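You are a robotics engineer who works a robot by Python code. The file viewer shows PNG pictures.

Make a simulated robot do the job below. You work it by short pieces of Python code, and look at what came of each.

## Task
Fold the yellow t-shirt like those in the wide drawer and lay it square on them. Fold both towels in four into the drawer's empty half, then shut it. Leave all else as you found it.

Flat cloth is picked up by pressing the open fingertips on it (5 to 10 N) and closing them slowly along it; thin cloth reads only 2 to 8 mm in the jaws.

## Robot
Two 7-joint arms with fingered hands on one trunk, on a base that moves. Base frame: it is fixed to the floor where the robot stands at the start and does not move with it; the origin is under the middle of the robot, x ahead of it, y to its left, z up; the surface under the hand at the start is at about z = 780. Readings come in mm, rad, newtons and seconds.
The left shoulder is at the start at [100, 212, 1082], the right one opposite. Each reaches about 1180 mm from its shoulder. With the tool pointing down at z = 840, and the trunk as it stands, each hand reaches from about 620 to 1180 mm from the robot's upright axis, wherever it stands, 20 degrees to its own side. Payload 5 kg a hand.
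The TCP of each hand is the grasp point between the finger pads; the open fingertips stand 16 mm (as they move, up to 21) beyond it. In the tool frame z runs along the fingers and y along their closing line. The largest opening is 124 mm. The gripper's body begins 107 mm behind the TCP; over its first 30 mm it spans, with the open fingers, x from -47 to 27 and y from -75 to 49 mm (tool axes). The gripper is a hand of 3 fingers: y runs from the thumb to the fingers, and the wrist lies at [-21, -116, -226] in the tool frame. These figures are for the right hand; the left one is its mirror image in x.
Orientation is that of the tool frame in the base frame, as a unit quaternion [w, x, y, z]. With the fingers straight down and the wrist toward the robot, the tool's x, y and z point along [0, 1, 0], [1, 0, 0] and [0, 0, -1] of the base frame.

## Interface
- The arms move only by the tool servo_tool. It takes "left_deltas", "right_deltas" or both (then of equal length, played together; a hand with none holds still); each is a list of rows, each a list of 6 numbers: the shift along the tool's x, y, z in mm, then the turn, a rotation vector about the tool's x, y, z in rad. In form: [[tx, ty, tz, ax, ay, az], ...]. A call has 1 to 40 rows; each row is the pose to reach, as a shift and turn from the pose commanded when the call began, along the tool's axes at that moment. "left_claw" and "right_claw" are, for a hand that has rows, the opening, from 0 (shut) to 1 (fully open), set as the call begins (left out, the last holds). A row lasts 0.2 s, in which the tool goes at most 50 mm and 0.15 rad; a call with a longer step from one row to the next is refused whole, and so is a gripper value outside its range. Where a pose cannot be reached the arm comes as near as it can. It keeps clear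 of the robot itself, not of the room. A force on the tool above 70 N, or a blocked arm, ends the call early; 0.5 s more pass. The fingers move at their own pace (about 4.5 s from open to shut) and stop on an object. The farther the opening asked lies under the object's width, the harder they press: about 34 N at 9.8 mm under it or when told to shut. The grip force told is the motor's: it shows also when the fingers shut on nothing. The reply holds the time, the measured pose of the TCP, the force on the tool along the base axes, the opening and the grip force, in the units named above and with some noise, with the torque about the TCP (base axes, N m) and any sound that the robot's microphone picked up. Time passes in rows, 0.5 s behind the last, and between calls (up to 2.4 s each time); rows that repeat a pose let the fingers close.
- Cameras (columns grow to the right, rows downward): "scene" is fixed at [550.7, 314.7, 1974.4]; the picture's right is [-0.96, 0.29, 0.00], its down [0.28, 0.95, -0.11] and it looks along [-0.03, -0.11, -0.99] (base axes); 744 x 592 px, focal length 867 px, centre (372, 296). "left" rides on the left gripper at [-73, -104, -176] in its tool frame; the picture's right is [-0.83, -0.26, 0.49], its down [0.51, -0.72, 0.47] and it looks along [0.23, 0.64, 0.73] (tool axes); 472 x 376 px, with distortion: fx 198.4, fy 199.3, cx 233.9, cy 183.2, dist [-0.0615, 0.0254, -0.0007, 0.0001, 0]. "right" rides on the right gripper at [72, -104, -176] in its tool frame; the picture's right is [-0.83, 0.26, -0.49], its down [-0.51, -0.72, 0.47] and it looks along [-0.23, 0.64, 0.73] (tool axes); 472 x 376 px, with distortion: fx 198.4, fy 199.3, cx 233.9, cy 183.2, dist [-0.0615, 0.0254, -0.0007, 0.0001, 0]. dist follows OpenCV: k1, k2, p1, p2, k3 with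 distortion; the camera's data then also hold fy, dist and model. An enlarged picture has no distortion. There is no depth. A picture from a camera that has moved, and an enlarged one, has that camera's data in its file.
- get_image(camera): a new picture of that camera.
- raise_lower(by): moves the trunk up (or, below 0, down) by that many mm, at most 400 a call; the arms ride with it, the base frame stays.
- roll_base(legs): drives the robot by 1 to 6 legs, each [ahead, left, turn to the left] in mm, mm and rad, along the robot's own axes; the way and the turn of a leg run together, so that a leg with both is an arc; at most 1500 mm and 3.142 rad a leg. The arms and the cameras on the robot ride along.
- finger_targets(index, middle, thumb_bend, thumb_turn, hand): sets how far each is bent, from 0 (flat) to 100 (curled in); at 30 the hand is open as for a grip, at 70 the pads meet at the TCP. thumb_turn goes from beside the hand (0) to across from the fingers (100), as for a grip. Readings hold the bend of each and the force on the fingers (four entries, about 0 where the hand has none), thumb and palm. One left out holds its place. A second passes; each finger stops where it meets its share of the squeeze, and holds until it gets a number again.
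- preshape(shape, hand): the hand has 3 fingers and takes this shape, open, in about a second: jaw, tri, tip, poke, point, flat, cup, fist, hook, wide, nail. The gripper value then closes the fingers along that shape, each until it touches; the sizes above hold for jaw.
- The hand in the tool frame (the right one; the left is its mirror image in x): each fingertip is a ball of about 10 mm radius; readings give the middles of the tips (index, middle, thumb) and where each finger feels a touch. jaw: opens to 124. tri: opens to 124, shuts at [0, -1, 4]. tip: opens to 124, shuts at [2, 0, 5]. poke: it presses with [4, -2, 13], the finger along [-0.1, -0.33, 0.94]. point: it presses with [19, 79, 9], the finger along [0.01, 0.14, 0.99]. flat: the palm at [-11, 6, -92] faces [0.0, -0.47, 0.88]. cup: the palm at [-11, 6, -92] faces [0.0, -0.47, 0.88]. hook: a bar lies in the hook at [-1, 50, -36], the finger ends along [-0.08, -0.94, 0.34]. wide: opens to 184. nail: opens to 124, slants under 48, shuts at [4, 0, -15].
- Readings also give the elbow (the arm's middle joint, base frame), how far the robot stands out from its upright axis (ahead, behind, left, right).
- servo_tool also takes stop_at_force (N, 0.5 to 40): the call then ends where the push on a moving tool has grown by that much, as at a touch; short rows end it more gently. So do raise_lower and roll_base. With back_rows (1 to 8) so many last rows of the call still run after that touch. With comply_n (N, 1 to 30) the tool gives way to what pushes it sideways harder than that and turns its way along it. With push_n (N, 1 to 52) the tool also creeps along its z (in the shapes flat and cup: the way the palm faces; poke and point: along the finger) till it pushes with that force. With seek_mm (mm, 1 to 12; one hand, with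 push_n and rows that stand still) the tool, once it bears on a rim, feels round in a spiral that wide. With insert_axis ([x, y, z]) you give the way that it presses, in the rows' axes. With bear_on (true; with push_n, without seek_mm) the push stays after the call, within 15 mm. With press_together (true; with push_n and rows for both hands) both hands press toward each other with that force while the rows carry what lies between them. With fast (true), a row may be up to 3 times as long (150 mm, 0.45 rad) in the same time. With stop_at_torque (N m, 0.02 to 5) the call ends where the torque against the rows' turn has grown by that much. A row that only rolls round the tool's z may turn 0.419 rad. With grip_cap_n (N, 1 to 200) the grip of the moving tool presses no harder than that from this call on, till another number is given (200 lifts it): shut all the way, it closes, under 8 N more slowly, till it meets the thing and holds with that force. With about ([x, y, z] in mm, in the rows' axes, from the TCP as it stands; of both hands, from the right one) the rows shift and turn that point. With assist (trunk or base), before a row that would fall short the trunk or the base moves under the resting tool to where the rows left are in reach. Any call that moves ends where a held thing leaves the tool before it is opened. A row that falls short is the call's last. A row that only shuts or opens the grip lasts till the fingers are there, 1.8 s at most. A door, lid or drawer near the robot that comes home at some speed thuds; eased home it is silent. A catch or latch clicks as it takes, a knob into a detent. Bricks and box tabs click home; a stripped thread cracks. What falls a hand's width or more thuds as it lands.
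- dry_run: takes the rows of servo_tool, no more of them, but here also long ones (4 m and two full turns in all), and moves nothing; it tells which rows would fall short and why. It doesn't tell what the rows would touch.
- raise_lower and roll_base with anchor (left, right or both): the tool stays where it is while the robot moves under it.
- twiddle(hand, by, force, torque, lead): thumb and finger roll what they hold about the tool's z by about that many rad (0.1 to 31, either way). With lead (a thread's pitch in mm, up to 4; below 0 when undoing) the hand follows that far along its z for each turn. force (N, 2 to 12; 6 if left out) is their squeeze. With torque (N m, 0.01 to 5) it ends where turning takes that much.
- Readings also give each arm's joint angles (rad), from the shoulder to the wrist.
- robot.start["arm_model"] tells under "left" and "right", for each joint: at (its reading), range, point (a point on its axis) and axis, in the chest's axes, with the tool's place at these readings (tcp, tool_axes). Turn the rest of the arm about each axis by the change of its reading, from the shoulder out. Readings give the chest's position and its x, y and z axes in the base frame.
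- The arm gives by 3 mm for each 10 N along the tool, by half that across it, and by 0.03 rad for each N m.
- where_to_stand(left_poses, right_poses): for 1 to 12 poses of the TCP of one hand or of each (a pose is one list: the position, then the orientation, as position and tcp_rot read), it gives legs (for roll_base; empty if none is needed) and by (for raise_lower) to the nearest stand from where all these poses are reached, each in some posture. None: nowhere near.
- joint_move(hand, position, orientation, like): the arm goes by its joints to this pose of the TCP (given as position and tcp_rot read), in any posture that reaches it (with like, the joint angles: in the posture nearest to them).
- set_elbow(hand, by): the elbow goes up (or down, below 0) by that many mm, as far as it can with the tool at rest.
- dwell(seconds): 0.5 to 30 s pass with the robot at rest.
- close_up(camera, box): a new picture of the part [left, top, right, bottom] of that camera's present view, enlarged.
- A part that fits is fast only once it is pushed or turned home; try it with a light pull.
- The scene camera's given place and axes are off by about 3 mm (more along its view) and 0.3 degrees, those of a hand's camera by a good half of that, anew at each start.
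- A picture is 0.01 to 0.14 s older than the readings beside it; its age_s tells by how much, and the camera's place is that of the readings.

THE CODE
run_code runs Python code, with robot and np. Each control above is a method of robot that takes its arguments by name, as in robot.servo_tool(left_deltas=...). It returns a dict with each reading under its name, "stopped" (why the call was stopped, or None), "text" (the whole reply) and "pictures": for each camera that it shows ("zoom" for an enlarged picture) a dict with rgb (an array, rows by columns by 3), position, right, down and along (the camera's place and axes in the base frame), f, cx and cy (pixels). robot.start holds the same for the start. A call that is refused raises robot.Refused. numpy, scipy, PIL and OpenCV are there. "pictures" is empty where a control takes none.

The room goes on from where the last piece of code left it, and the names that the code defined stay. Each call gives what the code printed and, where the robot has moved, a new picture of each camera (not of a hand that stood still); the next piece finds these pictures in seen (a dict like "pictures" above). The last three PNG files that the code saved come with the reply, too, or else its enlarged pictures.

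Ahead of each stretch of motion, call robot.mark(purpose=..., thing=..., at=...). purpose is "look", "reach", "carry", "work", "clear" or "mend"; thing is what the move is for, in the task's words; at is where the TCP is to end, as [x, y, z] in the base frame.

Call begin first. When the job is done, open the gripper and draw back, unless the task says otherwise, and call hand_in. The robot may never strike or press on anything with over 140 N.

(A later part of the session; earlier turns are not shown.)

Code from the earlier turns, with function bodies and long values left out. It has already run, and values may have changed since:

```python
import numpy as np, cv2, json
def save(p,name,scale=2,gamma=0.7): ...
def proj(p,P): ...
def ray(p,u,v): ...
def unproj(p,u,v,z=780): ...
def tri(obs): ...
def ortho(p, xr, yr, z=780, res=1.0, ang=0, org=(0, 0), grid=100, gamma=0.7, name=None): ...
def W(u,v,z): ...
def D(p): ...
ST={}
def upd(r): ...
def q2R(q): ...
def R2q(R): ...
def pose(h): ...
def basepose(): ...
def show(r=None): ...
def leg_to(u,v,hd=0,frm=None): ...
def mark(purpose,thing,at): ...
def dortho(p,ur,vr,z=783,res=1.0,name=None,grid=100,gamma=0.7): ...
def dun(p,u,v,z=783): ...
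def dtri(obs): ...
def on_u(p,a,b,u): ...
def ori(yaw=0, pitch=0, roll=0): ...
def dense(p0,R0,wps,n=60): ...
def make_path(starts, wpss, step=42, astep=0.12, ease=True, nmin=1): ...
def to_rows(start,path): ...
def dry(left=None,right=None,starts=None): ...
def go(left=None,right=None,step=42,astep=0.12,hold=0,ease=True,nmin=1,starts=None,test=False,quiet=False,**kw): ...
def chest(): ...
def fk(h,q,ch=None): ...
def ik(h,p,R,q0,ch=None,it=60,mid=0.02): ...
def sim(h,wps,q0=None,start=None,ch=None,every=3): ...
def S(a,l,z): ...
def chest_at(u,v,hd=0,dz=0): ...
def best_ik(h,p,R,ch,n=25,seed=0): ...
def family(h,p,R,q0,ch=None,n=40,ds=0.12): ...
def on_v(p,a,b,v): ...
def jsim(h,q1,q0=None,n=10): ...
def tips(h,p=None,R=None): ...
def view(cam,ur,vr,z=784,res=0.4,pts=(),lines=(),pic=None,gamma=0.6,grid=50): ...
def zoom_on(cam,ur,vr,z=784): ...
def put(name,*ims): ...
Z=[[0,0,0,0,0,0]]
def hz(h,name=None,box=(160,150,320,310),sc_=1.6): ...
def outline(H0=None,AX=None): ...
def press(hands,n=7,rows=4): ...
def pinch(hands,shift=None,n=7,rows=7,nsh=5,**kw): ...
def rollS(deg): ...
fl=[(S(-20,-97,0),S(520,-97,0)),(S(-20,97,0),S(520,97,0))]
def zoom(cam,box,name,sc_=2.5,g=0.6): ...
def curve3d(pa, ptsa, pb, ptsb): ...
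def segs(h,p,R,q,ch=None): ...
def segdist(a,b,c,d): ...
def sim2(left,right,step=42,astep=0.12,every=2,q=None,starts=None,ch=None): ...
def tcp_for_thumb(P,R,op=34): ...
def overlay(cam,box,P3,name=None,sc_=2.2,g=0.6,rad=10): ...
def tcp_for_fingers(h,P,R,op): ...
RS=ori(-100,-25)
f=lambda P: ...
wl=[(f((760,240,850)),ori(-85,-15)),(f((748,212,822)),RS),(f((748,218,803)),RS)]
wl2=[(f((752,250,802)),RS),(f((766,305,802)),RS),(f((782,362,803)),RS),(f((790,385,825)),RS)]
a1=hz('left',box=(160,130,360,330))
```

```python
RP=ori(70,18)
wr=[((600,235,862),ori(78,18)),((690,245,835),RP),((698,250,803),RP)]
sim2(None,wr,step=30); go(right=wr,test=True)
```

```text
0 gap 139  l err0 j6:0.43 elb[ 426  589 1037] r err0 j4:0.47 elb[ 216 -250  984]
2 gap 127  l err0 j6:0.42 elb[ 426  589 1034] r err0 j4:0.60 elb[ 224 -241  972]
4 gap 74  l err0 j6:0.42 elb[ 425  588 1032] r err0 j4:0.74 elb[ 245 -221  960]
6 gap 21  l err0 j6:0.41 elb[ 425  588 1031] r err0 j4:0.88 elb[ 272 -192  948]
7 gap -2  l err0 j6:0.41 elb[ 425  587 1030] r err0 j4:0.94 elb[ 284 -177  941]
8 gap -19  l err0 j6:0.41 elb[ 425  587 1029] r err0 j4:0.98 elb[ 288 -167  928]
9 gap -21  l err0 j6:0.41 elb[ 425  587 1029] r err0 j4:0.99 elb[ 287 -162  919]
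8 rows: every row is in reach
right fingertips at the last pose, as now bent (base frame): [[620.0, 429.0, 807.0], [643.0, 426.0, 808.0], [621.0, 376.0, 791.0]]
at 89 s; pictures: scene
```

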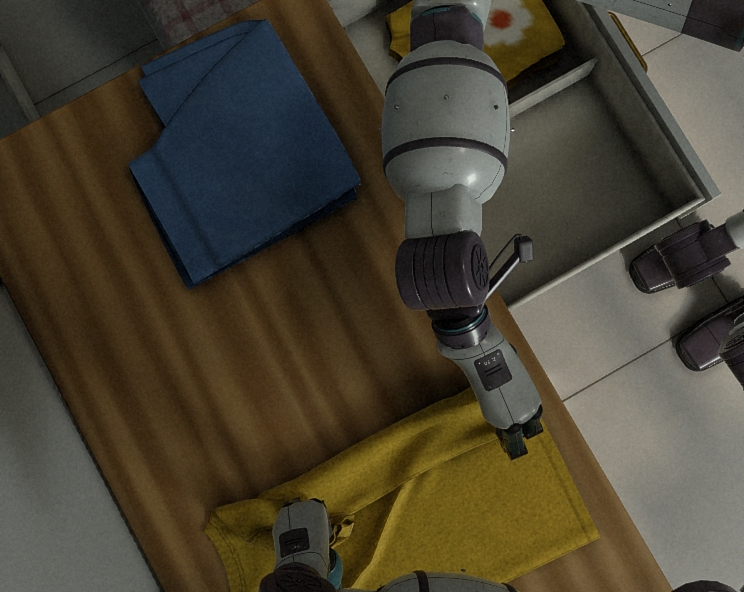

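```python
RP=ori(70,15,-28)
wr=[((590,235,862),ori(78,15,-14)),((680,248,832),RP),((694,252,802),RP)]
sim2(None,wr,step=30,every=20)
mark('mend','yellow t-shirt right sleeve',(694,252,797))
r=go(right=wr,right_claw=0,step=30,quiet=True)
r=upd(robot.servo_tool(right_deltas=Z*5,push_n=7,bear_on=True)); show(r)
```

```text
0 gap 140  l err0 j6:0.43 elb[ 426  589 1037] r err0 j4:0.45 elb[ 213 -252  986]
8 gap 10  l err0 j6:0.41 elb[ 425  587 1029] r err0 j4:0.66 elb[ 256 -201  934]
9 gap 7  l err0 j6:0.41 elb[ 425  587 1029] r err0 j4:0.68 elb[ 256 -198  926]
stopped: None | sound: []
left p [767.6 336.  822.7] z [ 0.07  0.42 -0.91] y [-0.16 -0.89 -0.42] F [ 0.2 -0.   0.2] open 51.0 grip 0.1 elb [ 426.  589. 1038.] q [ 2.09  0.13 -1.31  0.84  1.51 -1.57 -1.06]
right p [698.5 253.  796.9] z [ 0.52  0.06 -0.85] y [0.33 0.91 0.26] F [-1.1 -0.2  4.1] open 0.0 grip 34.2 elb [ 262. -201.  949.] q [ 1.77  0.85 -1.23  1.82  1.09 -0.63 -0.32]
base [-1.51999e+02  3.47298e+02 -3.00000e-03] chest [ -67.  348. 1095.] trunk [-272.0, 292.0] t 92.7
at 93 s; pictures: scene, right
```

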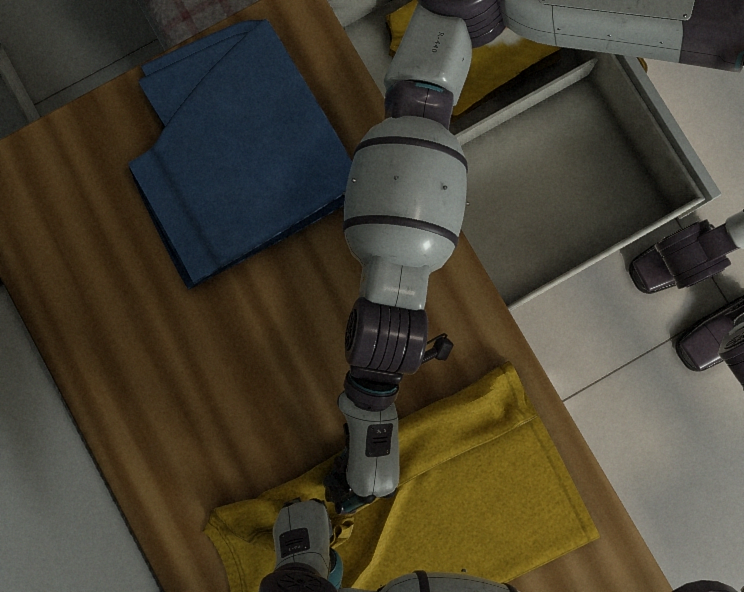

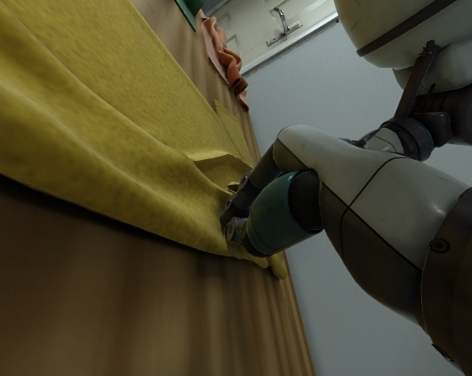

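```python
r=go(left=[(f((778,358,801)),RS)],step=8)
ZA=zoom('left',[175,130,335,280],'a.png',2.6)
```

```text
stopped: None | sound: []
left p [780.3 387.8 820.5] z [ 0.08  0.42 -0.91] y [-0.16 -0.89 -0.42] F [-0.1  0.   0.6] open 51.4 grip 0.0 elb [ 423.  617. 1035.] q [ 2.08  0.19 -1.29  0.83  1.5  -1.59 -1.12]
right p [699.6 253.7 796.3] z [ 0.52  0.06 -0.85] y [0.32 0.91 0.26] F [-0.3  0.3  7.7] open 0.0 grip 33.7 elb [ 264. -200.  948.] q [ 1.76  0.85 -1.23  1.82  1.09 -0.63 -0.33]
base [-1.51999e+02  3.47298e+02 -3.00000e-03] chest [ -68.  348. 1095.] trunk [-272.0, 292.0] t 96.2
["left joints allow a turn about the tool's z of: [0.349, -3.665]"]
at 96 s; pictures: scene, left, a.png
```

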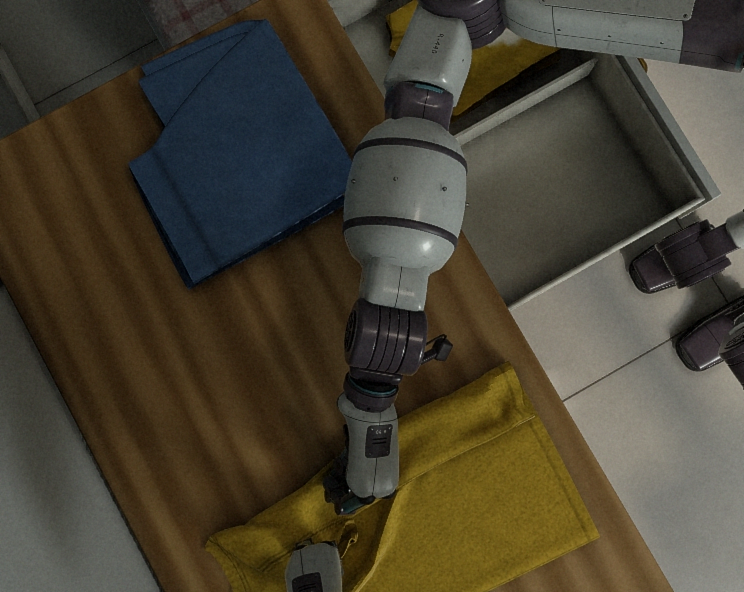

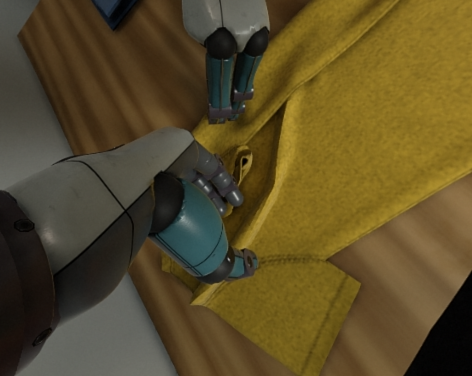

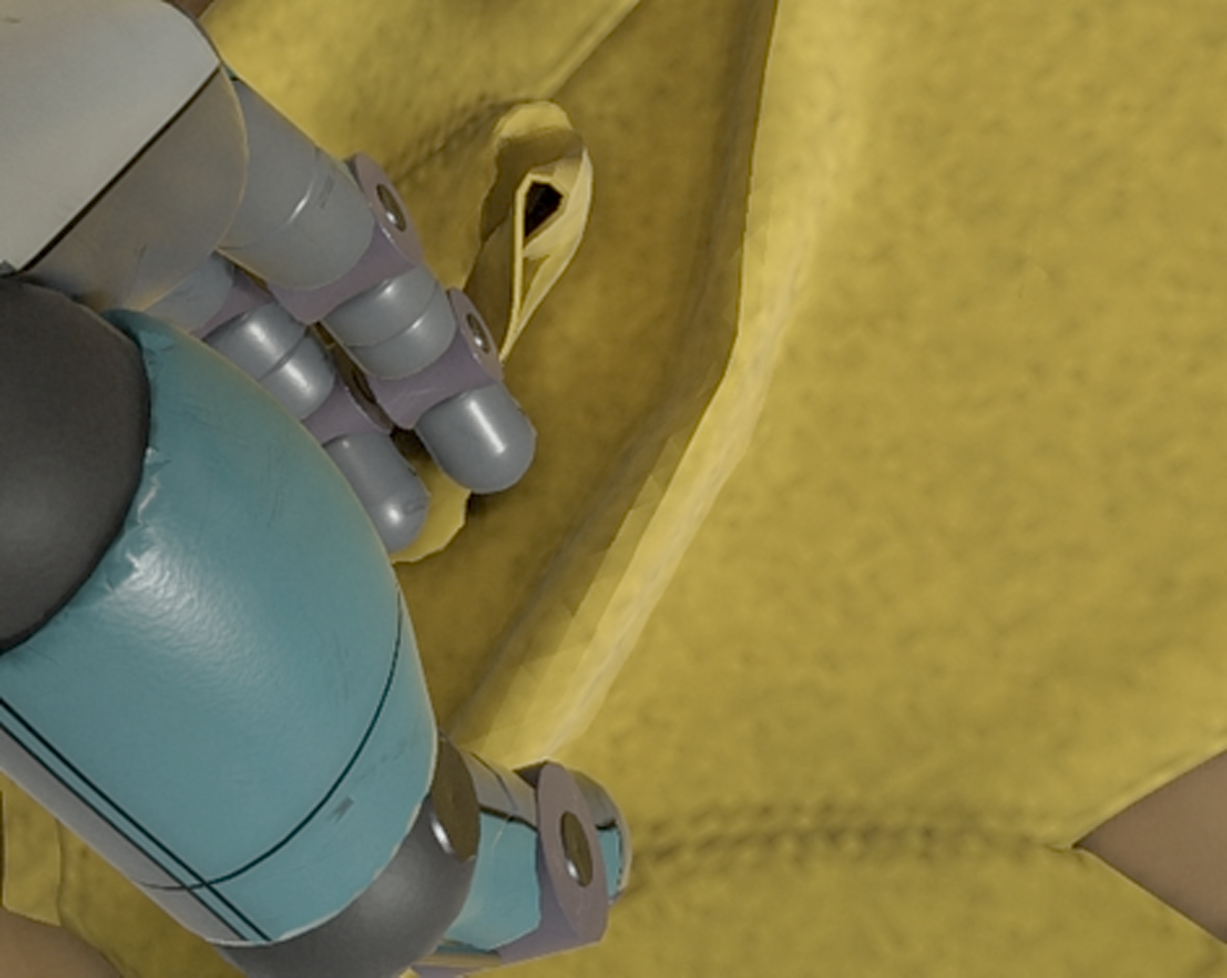

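```python
r=go(left=[(f((782,380,802)),RS),(f((786,400,835)),RS),((790,480,880),ori(-90,-5))],step=14,left_claw=30/124)
put('a.png',view('left',(560,980),(150,640),res=0.45,z=786))
ZA=zoom('left',[150,60,330,210],'b.png',2.6)
```

```text
stopped: None | sound: []
left p [790.4 480.2 880.1] z [ 0.    0.08 -1.  ] y [ 0.   -1.   -0.08] F [0.1 0.3 0.1] open 29.2 grip 0.1 elb [ 399.  717. 1032.] q [ 2.06  0.4  -1.11  0.87  1.71 -1.54 -1.12]
right p [699.7 253.6 796.2] z [ 0.52  0.06 -0.85] y [0.32 0.91 0.26] F [-0.9  0.5  8.2] open 0.0 grip 34.1 elb [ 264. -200.  948.] q [ 1.76  0.85 -1.23  1.82  1.09 -0.63 -0.33]
base [-1.51999e+02  3.47298e+02 -3.00000e-03] chest [ -68.  348. 1095.] trunk [-272.0, 292.0] t 98.6
["left joints allow a turn about the tool's z of: [0.524, -3.665]"]
at 99 s; pictures: scene, left, a.png, b.png
```

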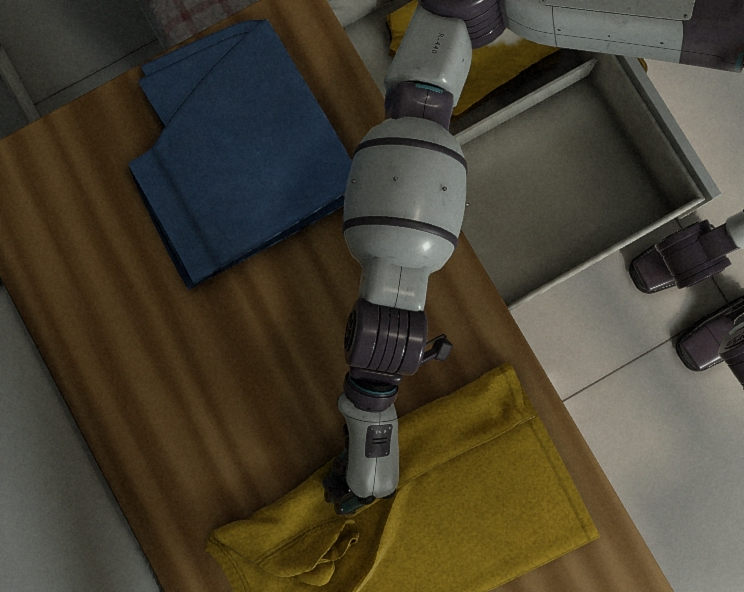

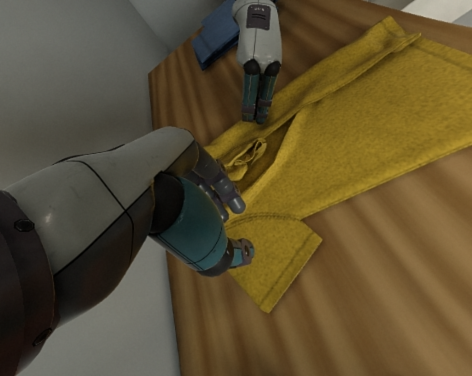

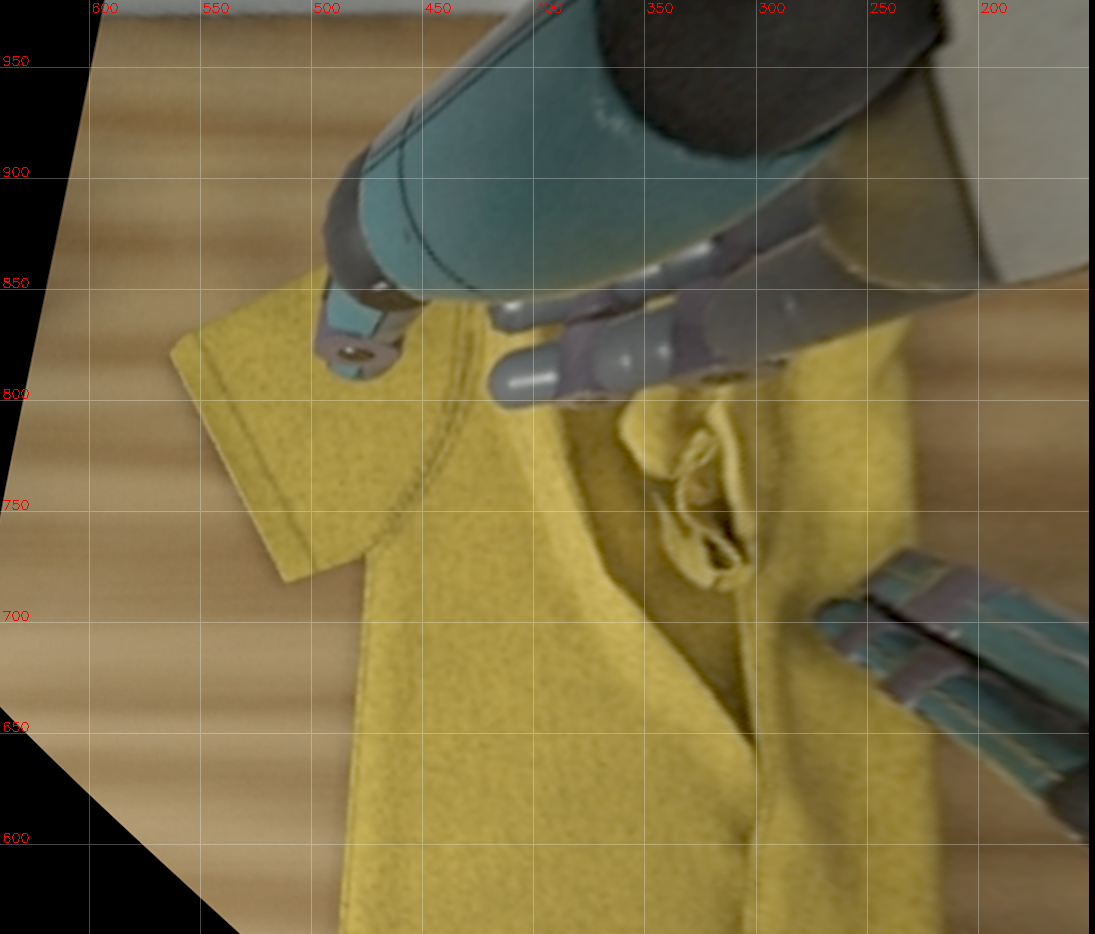

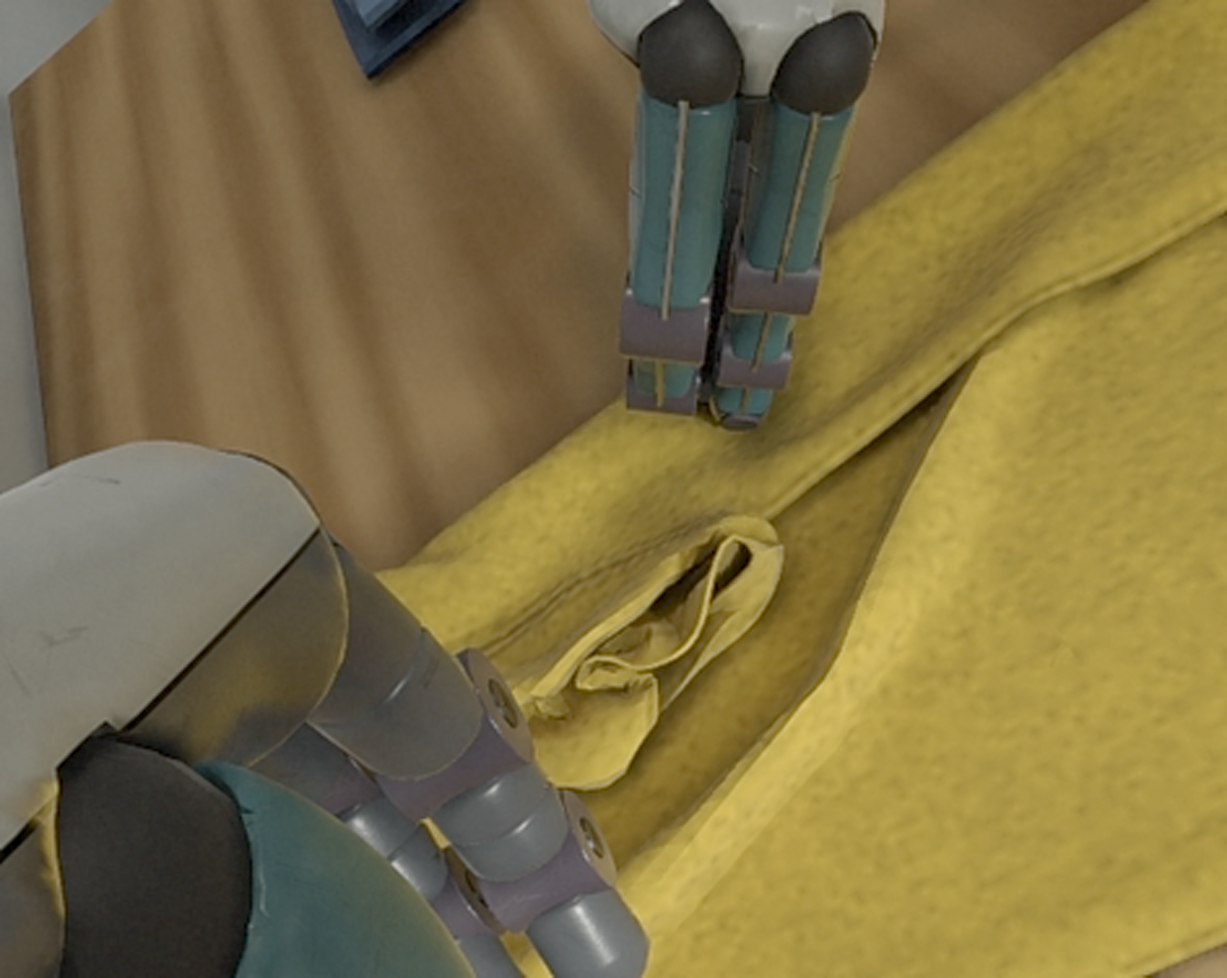

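```python
put('a.png',view('scene',(390,960),(170,540),res=0.45,z=788))
ZC=zoom('scene',[195,480,395,592],'b.png',2)
```

```text
at 99 s; pictures: a.png, b.png
```

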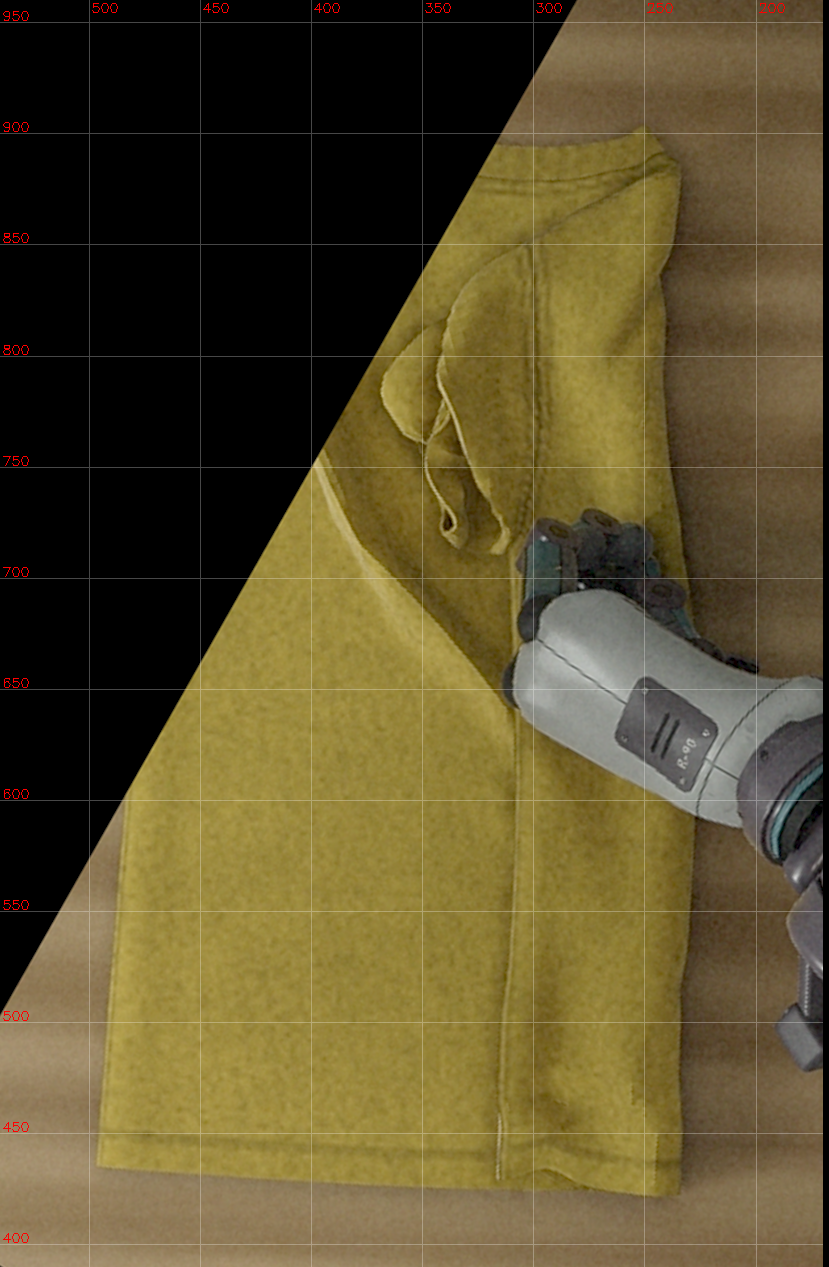

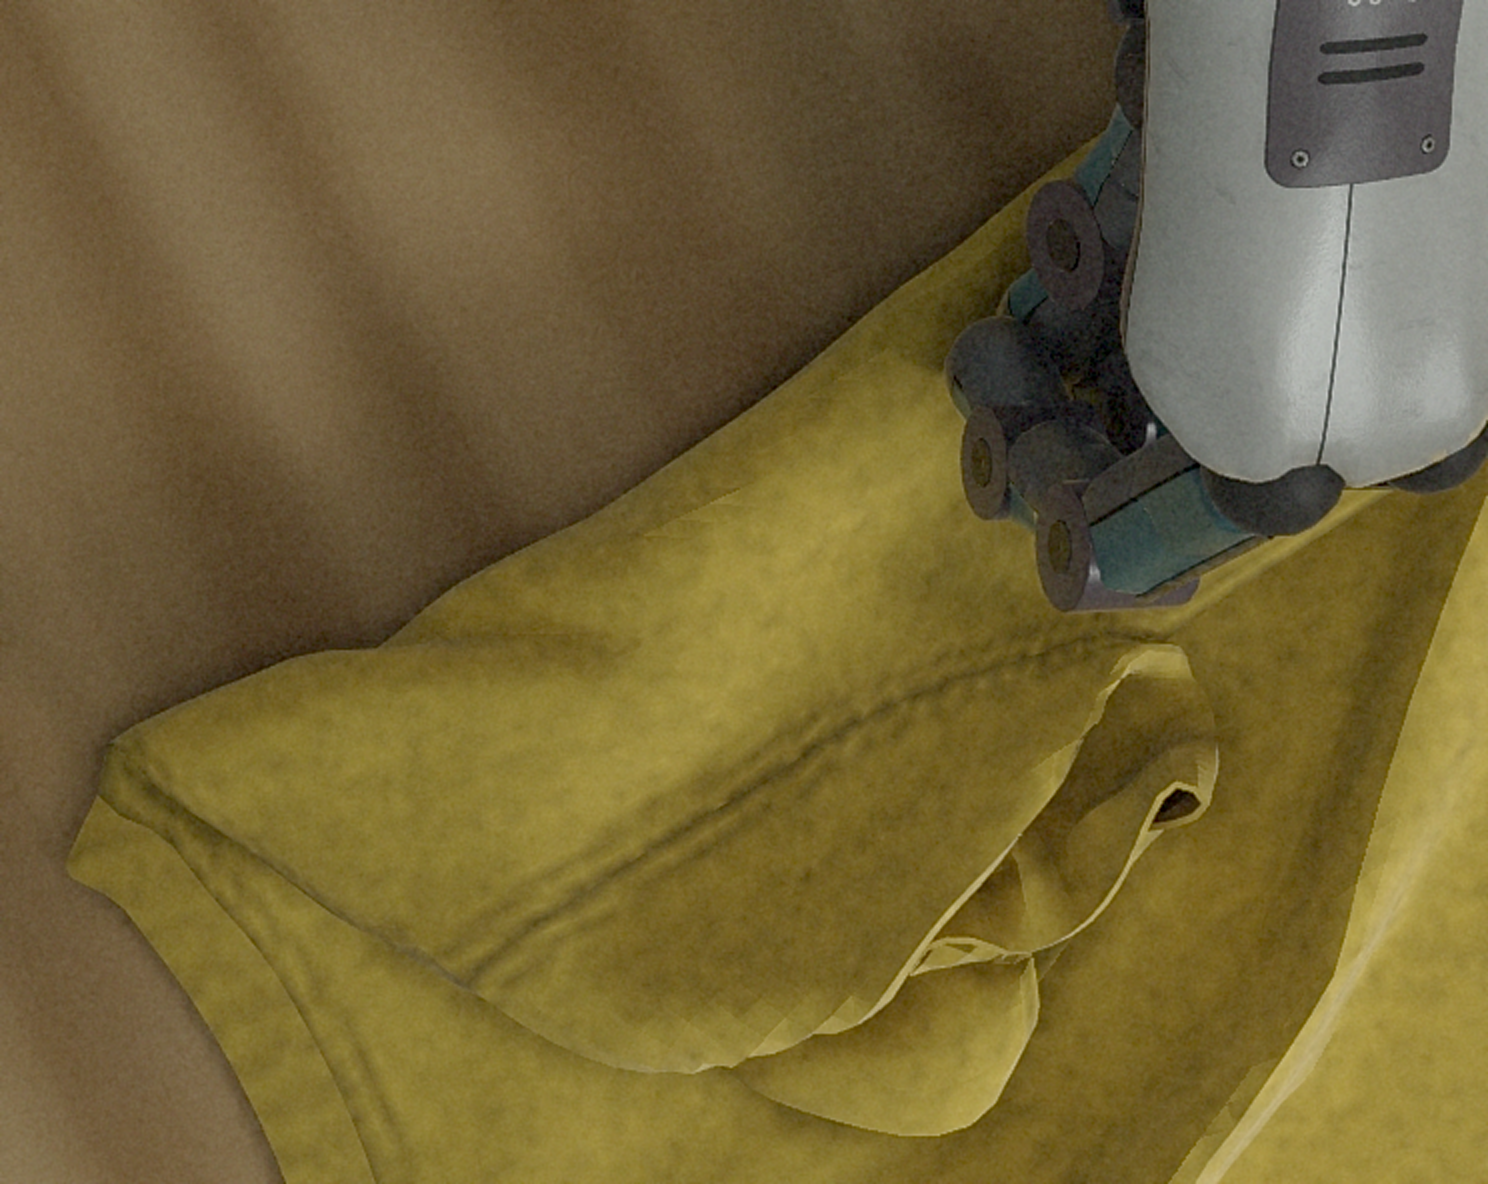

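```python
mark('reach','yellow t-shirt left sleeve',(808,531,799))
RL1=ori(-4,2.3)
wl=[((802,520,860),ori(-30,2)),((808,531,825),RL1)]
sim2(wl,None,every=5)
r=go(left=wl,astep=0.14,left_claw=28/124)
put('a.png',view('left',(700,920),(420,640),pts=tips('left'),z=786),hz('left'))
```

```text
0 gap 158  l err0 j6:0.49 elb[ 395  726 1027] r err0 j4:0.70 elb[ 262 -200  946]
5 gap 186  l err0 j6:0.77 elb[356 797 996] r err0 j4:0.70 elb[ 260 -196  933]
10 gap 202  l err0 j6:0.85 elb[333 825 978] r err0 j4:0.70 elb[ 258 -193  922]
13 gap 166  l err0 j6:0.78 elb[334 819 964] r err0 j4:0.70 elb[ 257 -191  916]
stopped: None | sound: []
left p [808.4 531.8 824.3] z [ 0.04  0.   -1.  ] y [ 1.   -0.07  0.04] F [-0.1 -0.1  0.3] open 27.9 grip 0.0 elb [336. 826. 987.] q [ 1.93  0.66 -1.22  1.44  0.89 -1.18  0.71]
right p [699.7 253.7 796.2] z [ 0.52  0.06 -0.85] y [0.32 0.91 0.26] F [-0.8  0.6  8.1] open 0.0 grip 34.1 elb [ 264. -200.  949.] q [ 1.76  0.85 -1.24  1.82  1.09 -0.63 -0.33]
base [-1.51999e+02  3.47298e+02 -3.00000e-03] chest [ -68.  348. 1096.] trunk [-272.0, 292.0] t 101.3
["left joints allow a turn about the tool's z of: [1.92, -2.269]"]
at 101 s; pictures: scene, left, a.png
```

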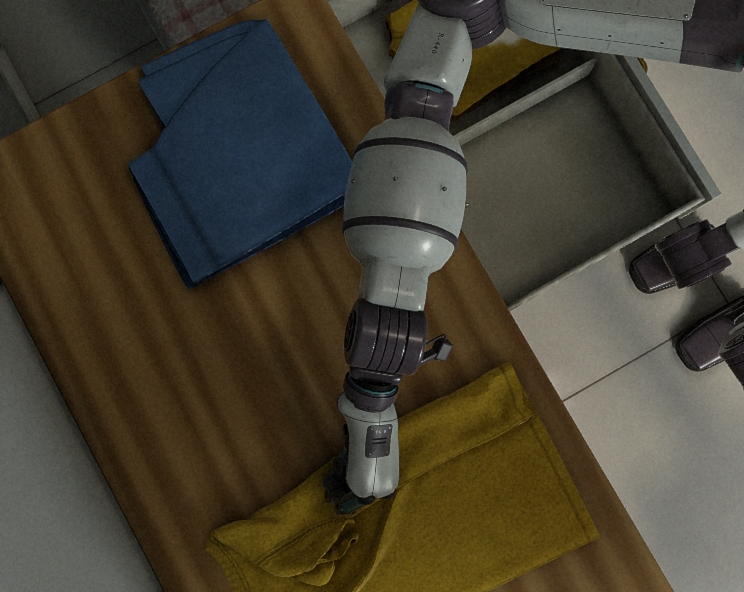

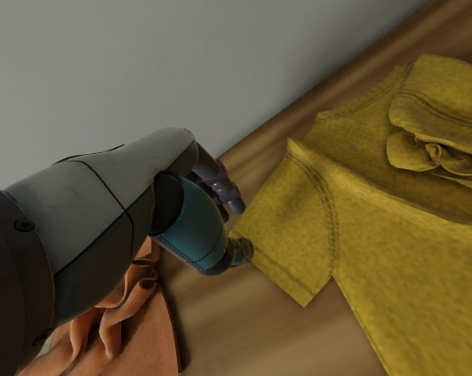

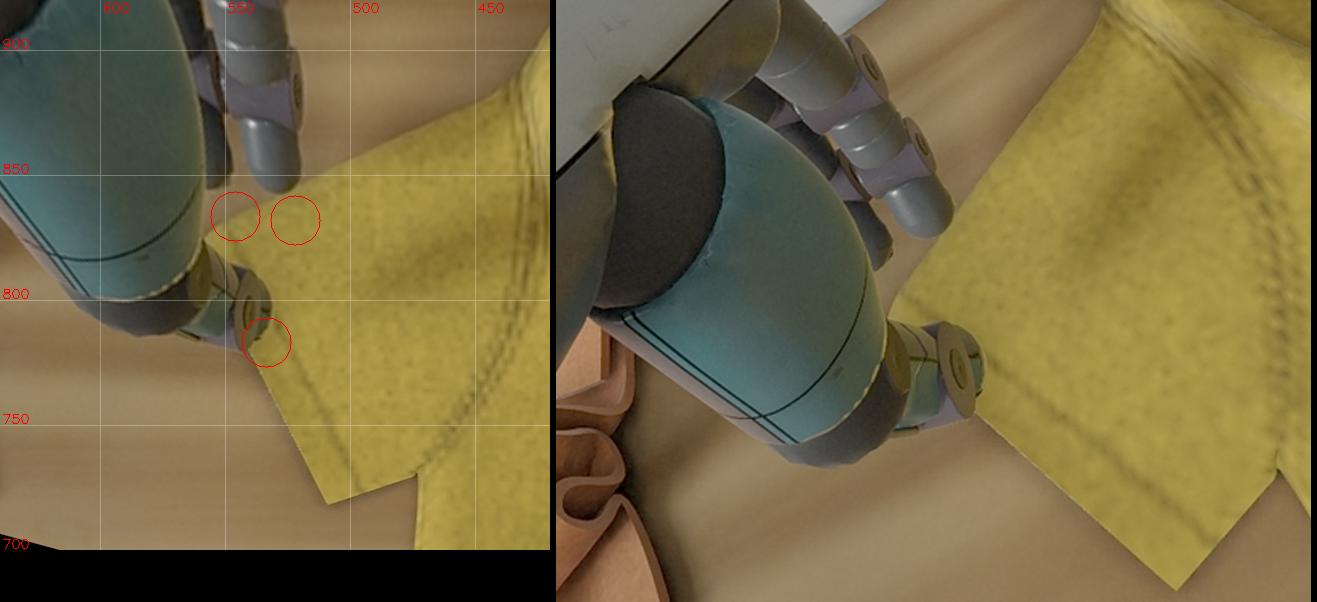

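```python
r=go(left=[((809,531,803),RL1)],step=12,quiet=True)
press(['left']); r=pinch(['left']); 
mark('mend','yellow t-shirt ridge',(702,222,797))
pr,Rr=pose('right')
rows=[list(np.r_[Rr.T@(np.array([4,-32,0.])*(i+1)/6),0,0,0]) for i in range(6)]
r=upd(robot.servo_tool(right_deltas=rows,push_n=5)); show(r)
put('a.png',view('left',(560,980),(130,620),res=0.55,z=786),view('scene',(390,960),(130,540),res=0.6,z=788))
```

```text
stopped: None | sound: []
left p [809.2 531.1 798.3] z [ 0.04 -0.   -1.  ] y [ 1.   -0.07  0.04] F [0.5 0.9 6.8] open 0.0 grip 34.0 elb [334. 824. 973.] q [ 1.89  0.65 -1.22  1.43  0.87 -1.15  0.72]
right p [704.  223.1 796.6] z [ 0.52  0.06 -0.85] y [0.32 0.91 0.26] F [-0.6  2.4  5.6] open 0.0 grip 33.9 elb [ 250. -215.  955.] q [ 1.76  0.89 -1.23  1.8   1.18 -0.61 -0.42]
base [-1.51999e+02  3.47298e+02 -3.00000e-03] chest [ -68.  348. 1096.] trunk [-272.0, 292.0] t 108.0
at 108 s; pictures: scene, right, left, a.png
```

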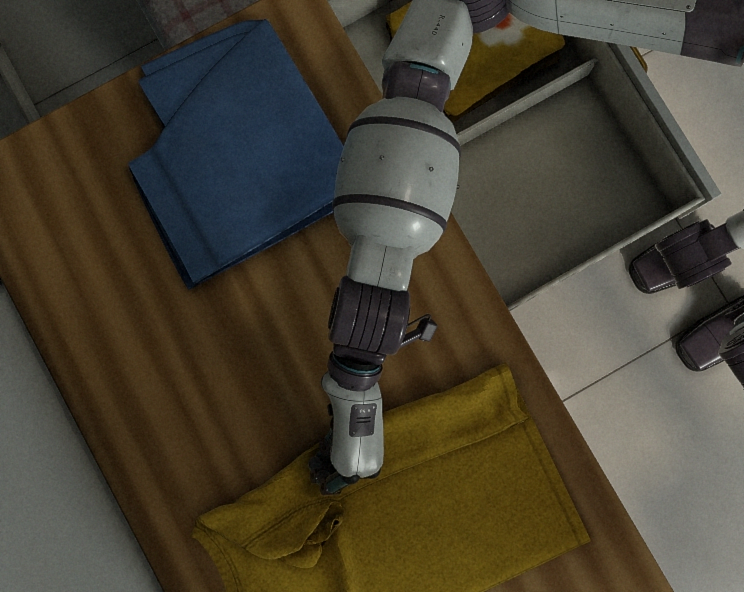

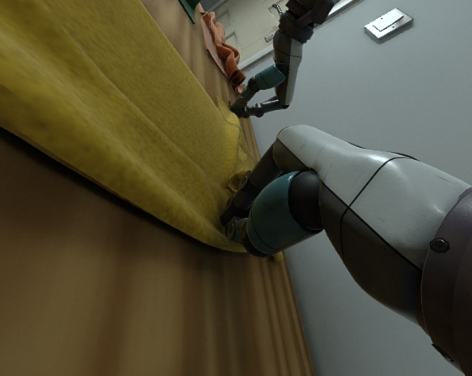

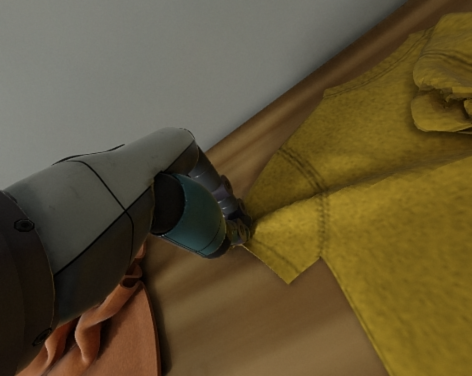

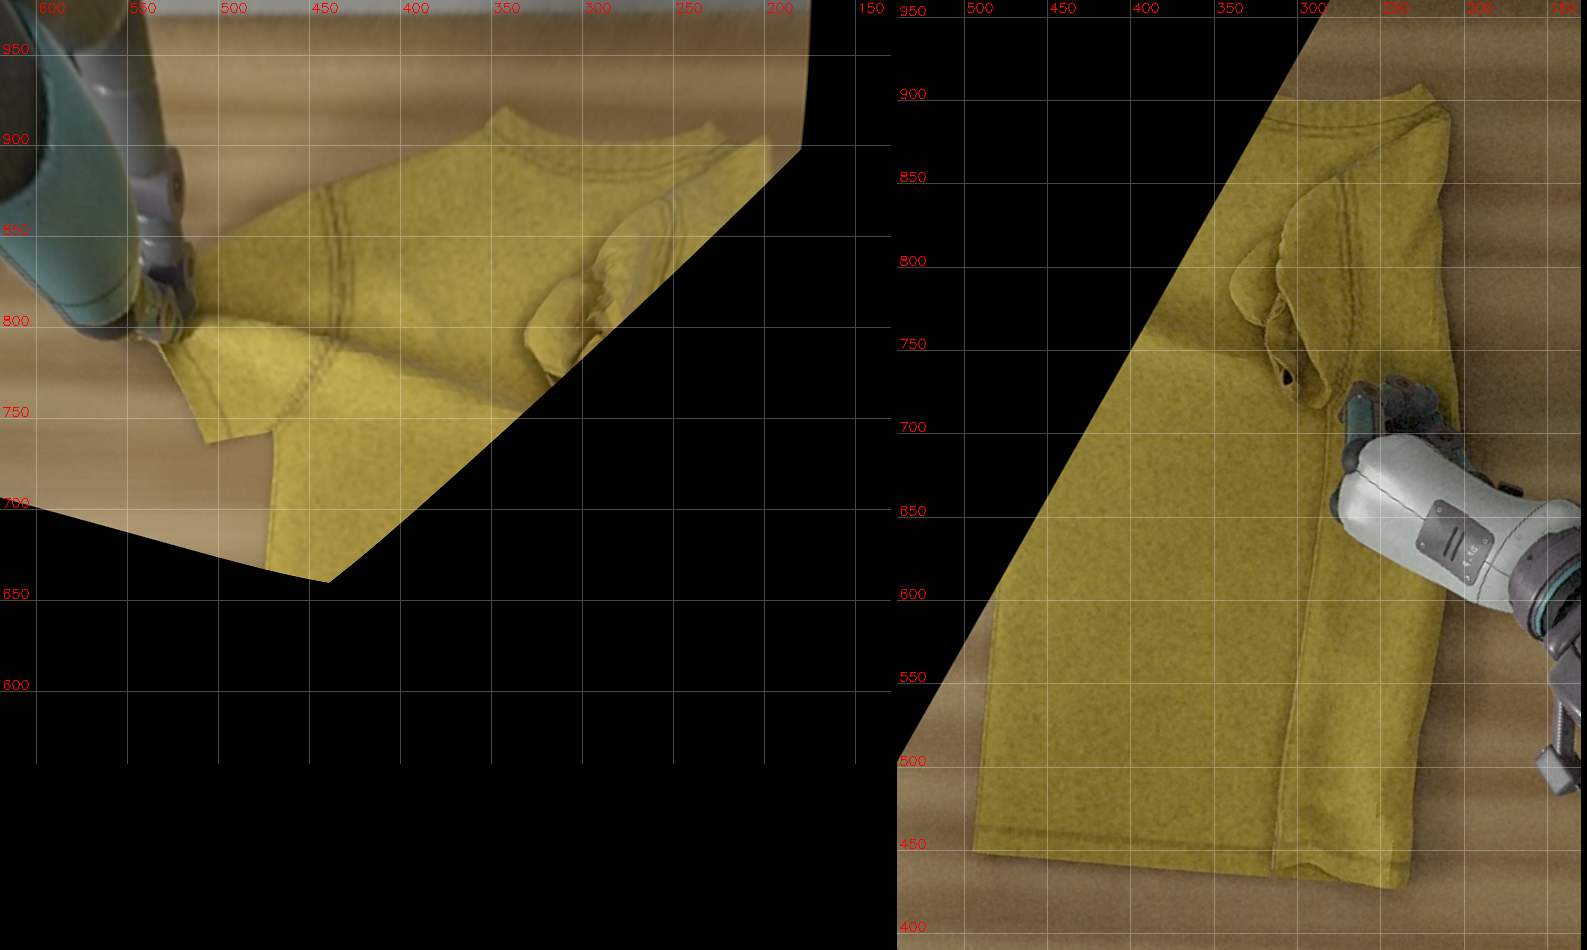

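```python
mark('mend','yellow t-shirt right shoulder fold',(840,225,797))
pr,Rr=pose('right'); RQ=ori(45,3)
wr=[(pr+[-5,0,30],Rr),((790,245,840),ori(52,6,-8)),((836,262,822),RQ),((836,262,803),RQ)]
sim2(None,wr,every=20)
r=go(right=wr,step=25,quiet=True)
press(['right'],n=3,rows=5); print(pose('right')[0],ST['right_force'])
pr,Rr=pose('right')
rows=[list(np.r_[Rr.T@(np.array([3,-38,0.])*(i+1)/7),0,0,0]) for i in range(7)]
r=upd(robot.servo_tool(right_deltas=rows,push_n=3)); show(r)
put('a.png',view('left',(660,980),(130,620),res=0.55,z=786),view('right',(660,980),(130,450),res=0.55,z=786))
```

```text
0 gap 176  l err0 j6:0.85 elb[332 824 972] r err0 j4:0.69 elb[ 249 -217  961]
7 gap 156  l err0 j6:0.83 elb[331 820 960] r err0 j2:0.87 elb[374 -52 970]
[837.22392594 259.84570005 795.8       ] [-0.2, 0.4, 2.1]
stopped: None | sound: []
left p [809.3 530.8 798.3] z [ 0.04 -0.   -1.  ] y [ 1.   -0.07  0.04] F [0.2 0.1 7.6] open 0.0 grip 34.0 elb [333. 824. 974.] q [ 1.89  0.65 -1.22  1.43  0.87 -1.15  0.72]
right p [840.1 222.9 795.5] z [ 0.04  0.04 -1.  ] y [0.71 0.7  0.05] F [-0.4  2.2  2.8] open 0.0 grip 34.2 elb [368. -74. 980.] q [ 1.93  0.52 -1.2   1.11  1.44 -1.   -0.3 ]
base [-1.51999e+02  3.47298e+02 -3.00000e-03] chest [ -68.  348. 1096.] trunk [-272.0, 292.0] t 114.7
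at 115 s; pictures: scene, right, a.png
```

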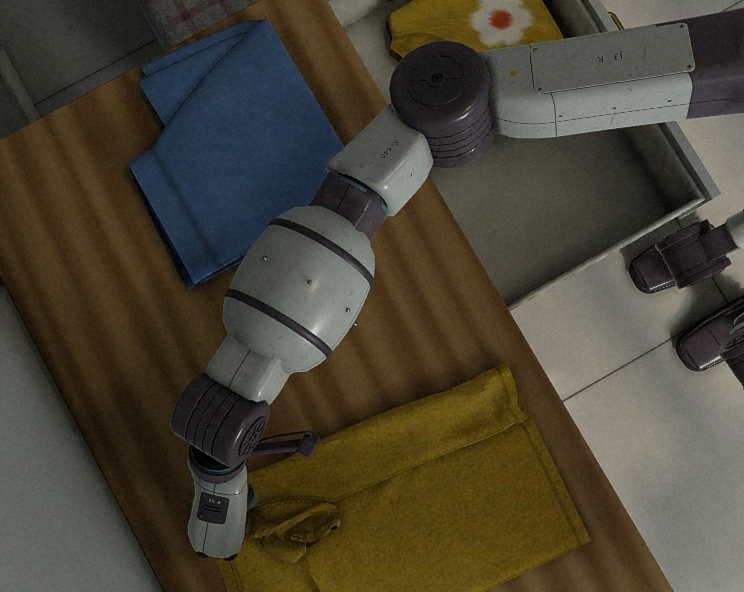

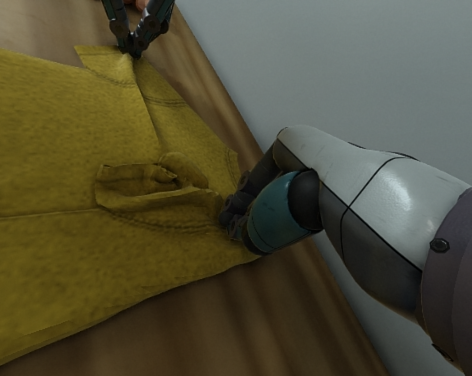

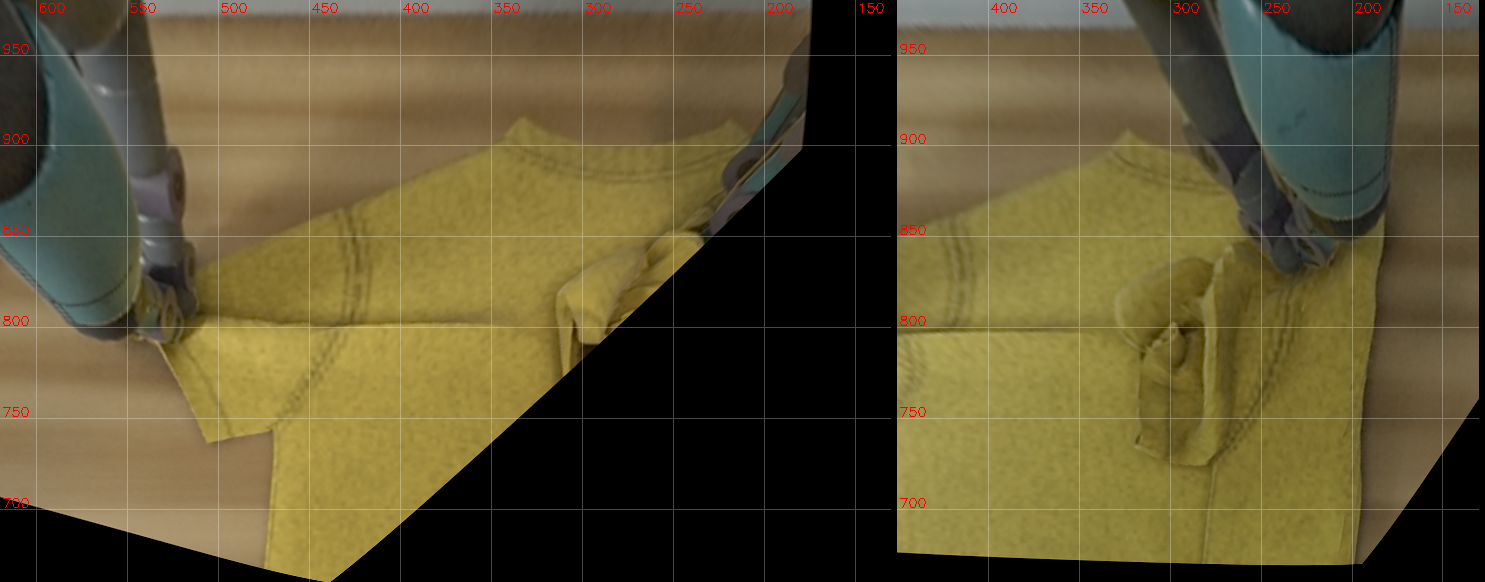

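```python
H0=np.array([433,313.]); SY=-4.3; AX=np.array([np.cos(np.radians(SY)),np.sin(np.radians(SY))]); LX=np.array([-AX[1],AX[0]])
def Sinv(p): d=np.array(p[:2])-H0; return np.array([d@AX,d@LX,p[2]]).round(1)
RR1=ori(9,2.3); pr,Rr=pose('right'); print(Sinv(pose('left')[0]),Sinv((484,473,0)))
wr=[(pr+[0,0,35],Rr),((660,340,885),ori(28,2)),((510,455,860),RR1),((484,473,826),RR1)]
q=sim2(None,wr,every=3); go(right=wr,test=True)
st={'left':pose('left'),'right':(np.array([490,474,796.]),RR1)}
FR=[(S(44,160,810),rollS(8)@RR1),(S(41,138,825),rollS(24)@RR1),(S(39,105,829),rollS(40)@RR1),(S(38,74,823),rollS(54)@RR1),(S(38,52,814),rollS(62)@RR1)]
FL=[(S(361,238,822),rollS(5)@RL1),(S(365,185,860),rollS(18)@RL1),(S(368,105,872),rollS(30)@RL1),(S(368,22,852),rollS(42)@RL1),(S(368,-24,824),rollS(48)@RL1)]
sim2(FL,FR,q=q,starts=st,step=25)
```

```text
[358.9 245.4 798.3] [ 38.9 163.4   0. ]
0 gap 196  l err0 j6:0.85 elb[332 824 972] r err0 j2:0.93 elb[368 -75 989]
3 gap 122  l err0 j6:0.84 elb[332 822 966] r err0 j6:0.88 elb[ 351 -112 1004]
6 gap 47  l err0 j6:0.83 elb[331 821 962] r err0 j4:0.68 elb[ 351 -110 1000]
9 gap 62  l err0 j6:0.82 elb[331 819 957] r err0 j6:0.44 elb[377 -56 988]
12 gap 72  l err0 j6:0.82 elb[331 818 954] r err0 j6:0.28 elb[391  -1 961]
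13 rows: every row is in reach
right fingertips at the last pose, as now bent (base frame): [[365.0, 579.0, 820.0], [375.0, 554.0, 821.0], [366.0, 565.0, 824.0]]
0 gap 84  l err0 j6:0.78 elb[337 812 960] r err0 j6:0.37 elb[379 -18 941]
2 gap 84  l err0 j6:0.63 elb[363 779 985] r err0 j4:0.29 elb[347 -72 917]
4 gap 78  l err0 j6:0.52 elb[ 388  731 1002] r err0 j4:0.23 elb[ 304 -120  891]
6 gap 70  l err0 j6:0.43 elb[ 407  679 1013] r err0 j4:0.20 elb[ 258 -160  869]
8 gap 58  l err0 j6:0.37 elb[ 419  622 1019] r err0 j4:0.18 elb[ 212 -189  851]
10 gap 42  l err0 j6:0.33 elb[ 423  562 1017] r err0 j4:0.19 elb[ 169 -209  835]
12 gap 27  l err0 j6:0.32 elb[ 418  502 1007] r err0 j4:0.22 elb[ 126 -222  820]
13 gap 22  l err0 j6:0.32 elb[ 415  489 1003] r err0 j4:0.22 elb[ 116 -223  815]
at 115 s; pictures: scene
```

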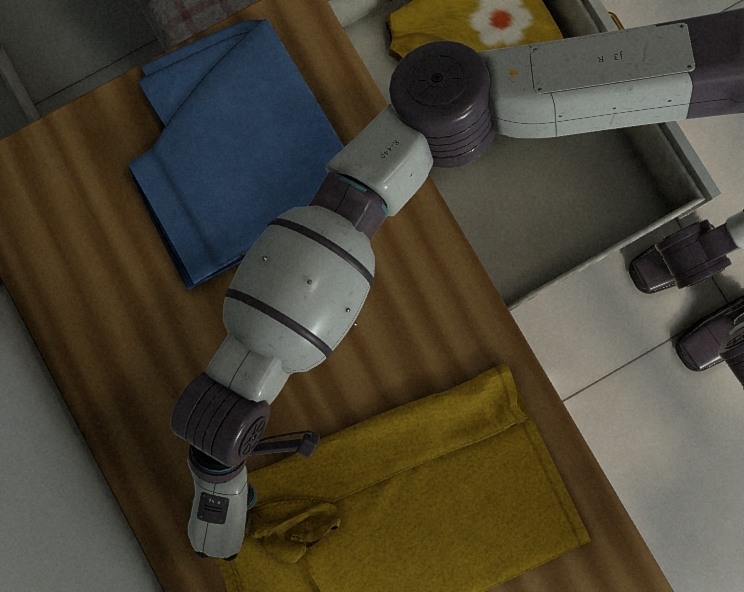

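```python
mark('reach','yellow t-shirt left hem corner',(484,473,796))
r=go(right=wr,right_claw=30/124)
put('a.png',view('right',(400,600),(380,580),pts=tips('right'),z=783),view('scene',(390,960),(130,540),res=0.7,z=788))
```

```text
stopped: None | sound: []
left p [809.5 530.8 798.2] z [ 0.04 -0.   -1.  ] y [ 1.   -0.07  0.04] F [-0.3  0.7  7.6] open 0.0 grip 34.2 elb [334. 824. 973.] q [ 1.9   0.65 -1.22  1.43  0.87 -1.15  0.72]
right p [483.4 472.1 824.9] z [ 0.04  0.   -1.  ] y [0.99 0.16 0.04] F [ 0.1  0.4 -0.1] open 27.7 grip 0.0 elb [395.  -4. 977.] q [ 1.96  0.37 -1.42  2.12  0.72 -1.7   1.46]
base [-1.51999e+02  3.47298e+02 -3.00000e-03] chest [ -68.  348. 1095.] trunk [-272.0, 292.0] t 117.8
["right joints allow a turn about the tool's z of: [1.222, -3.491]"]
at 118 s; pictures: scene, right, a.png
```

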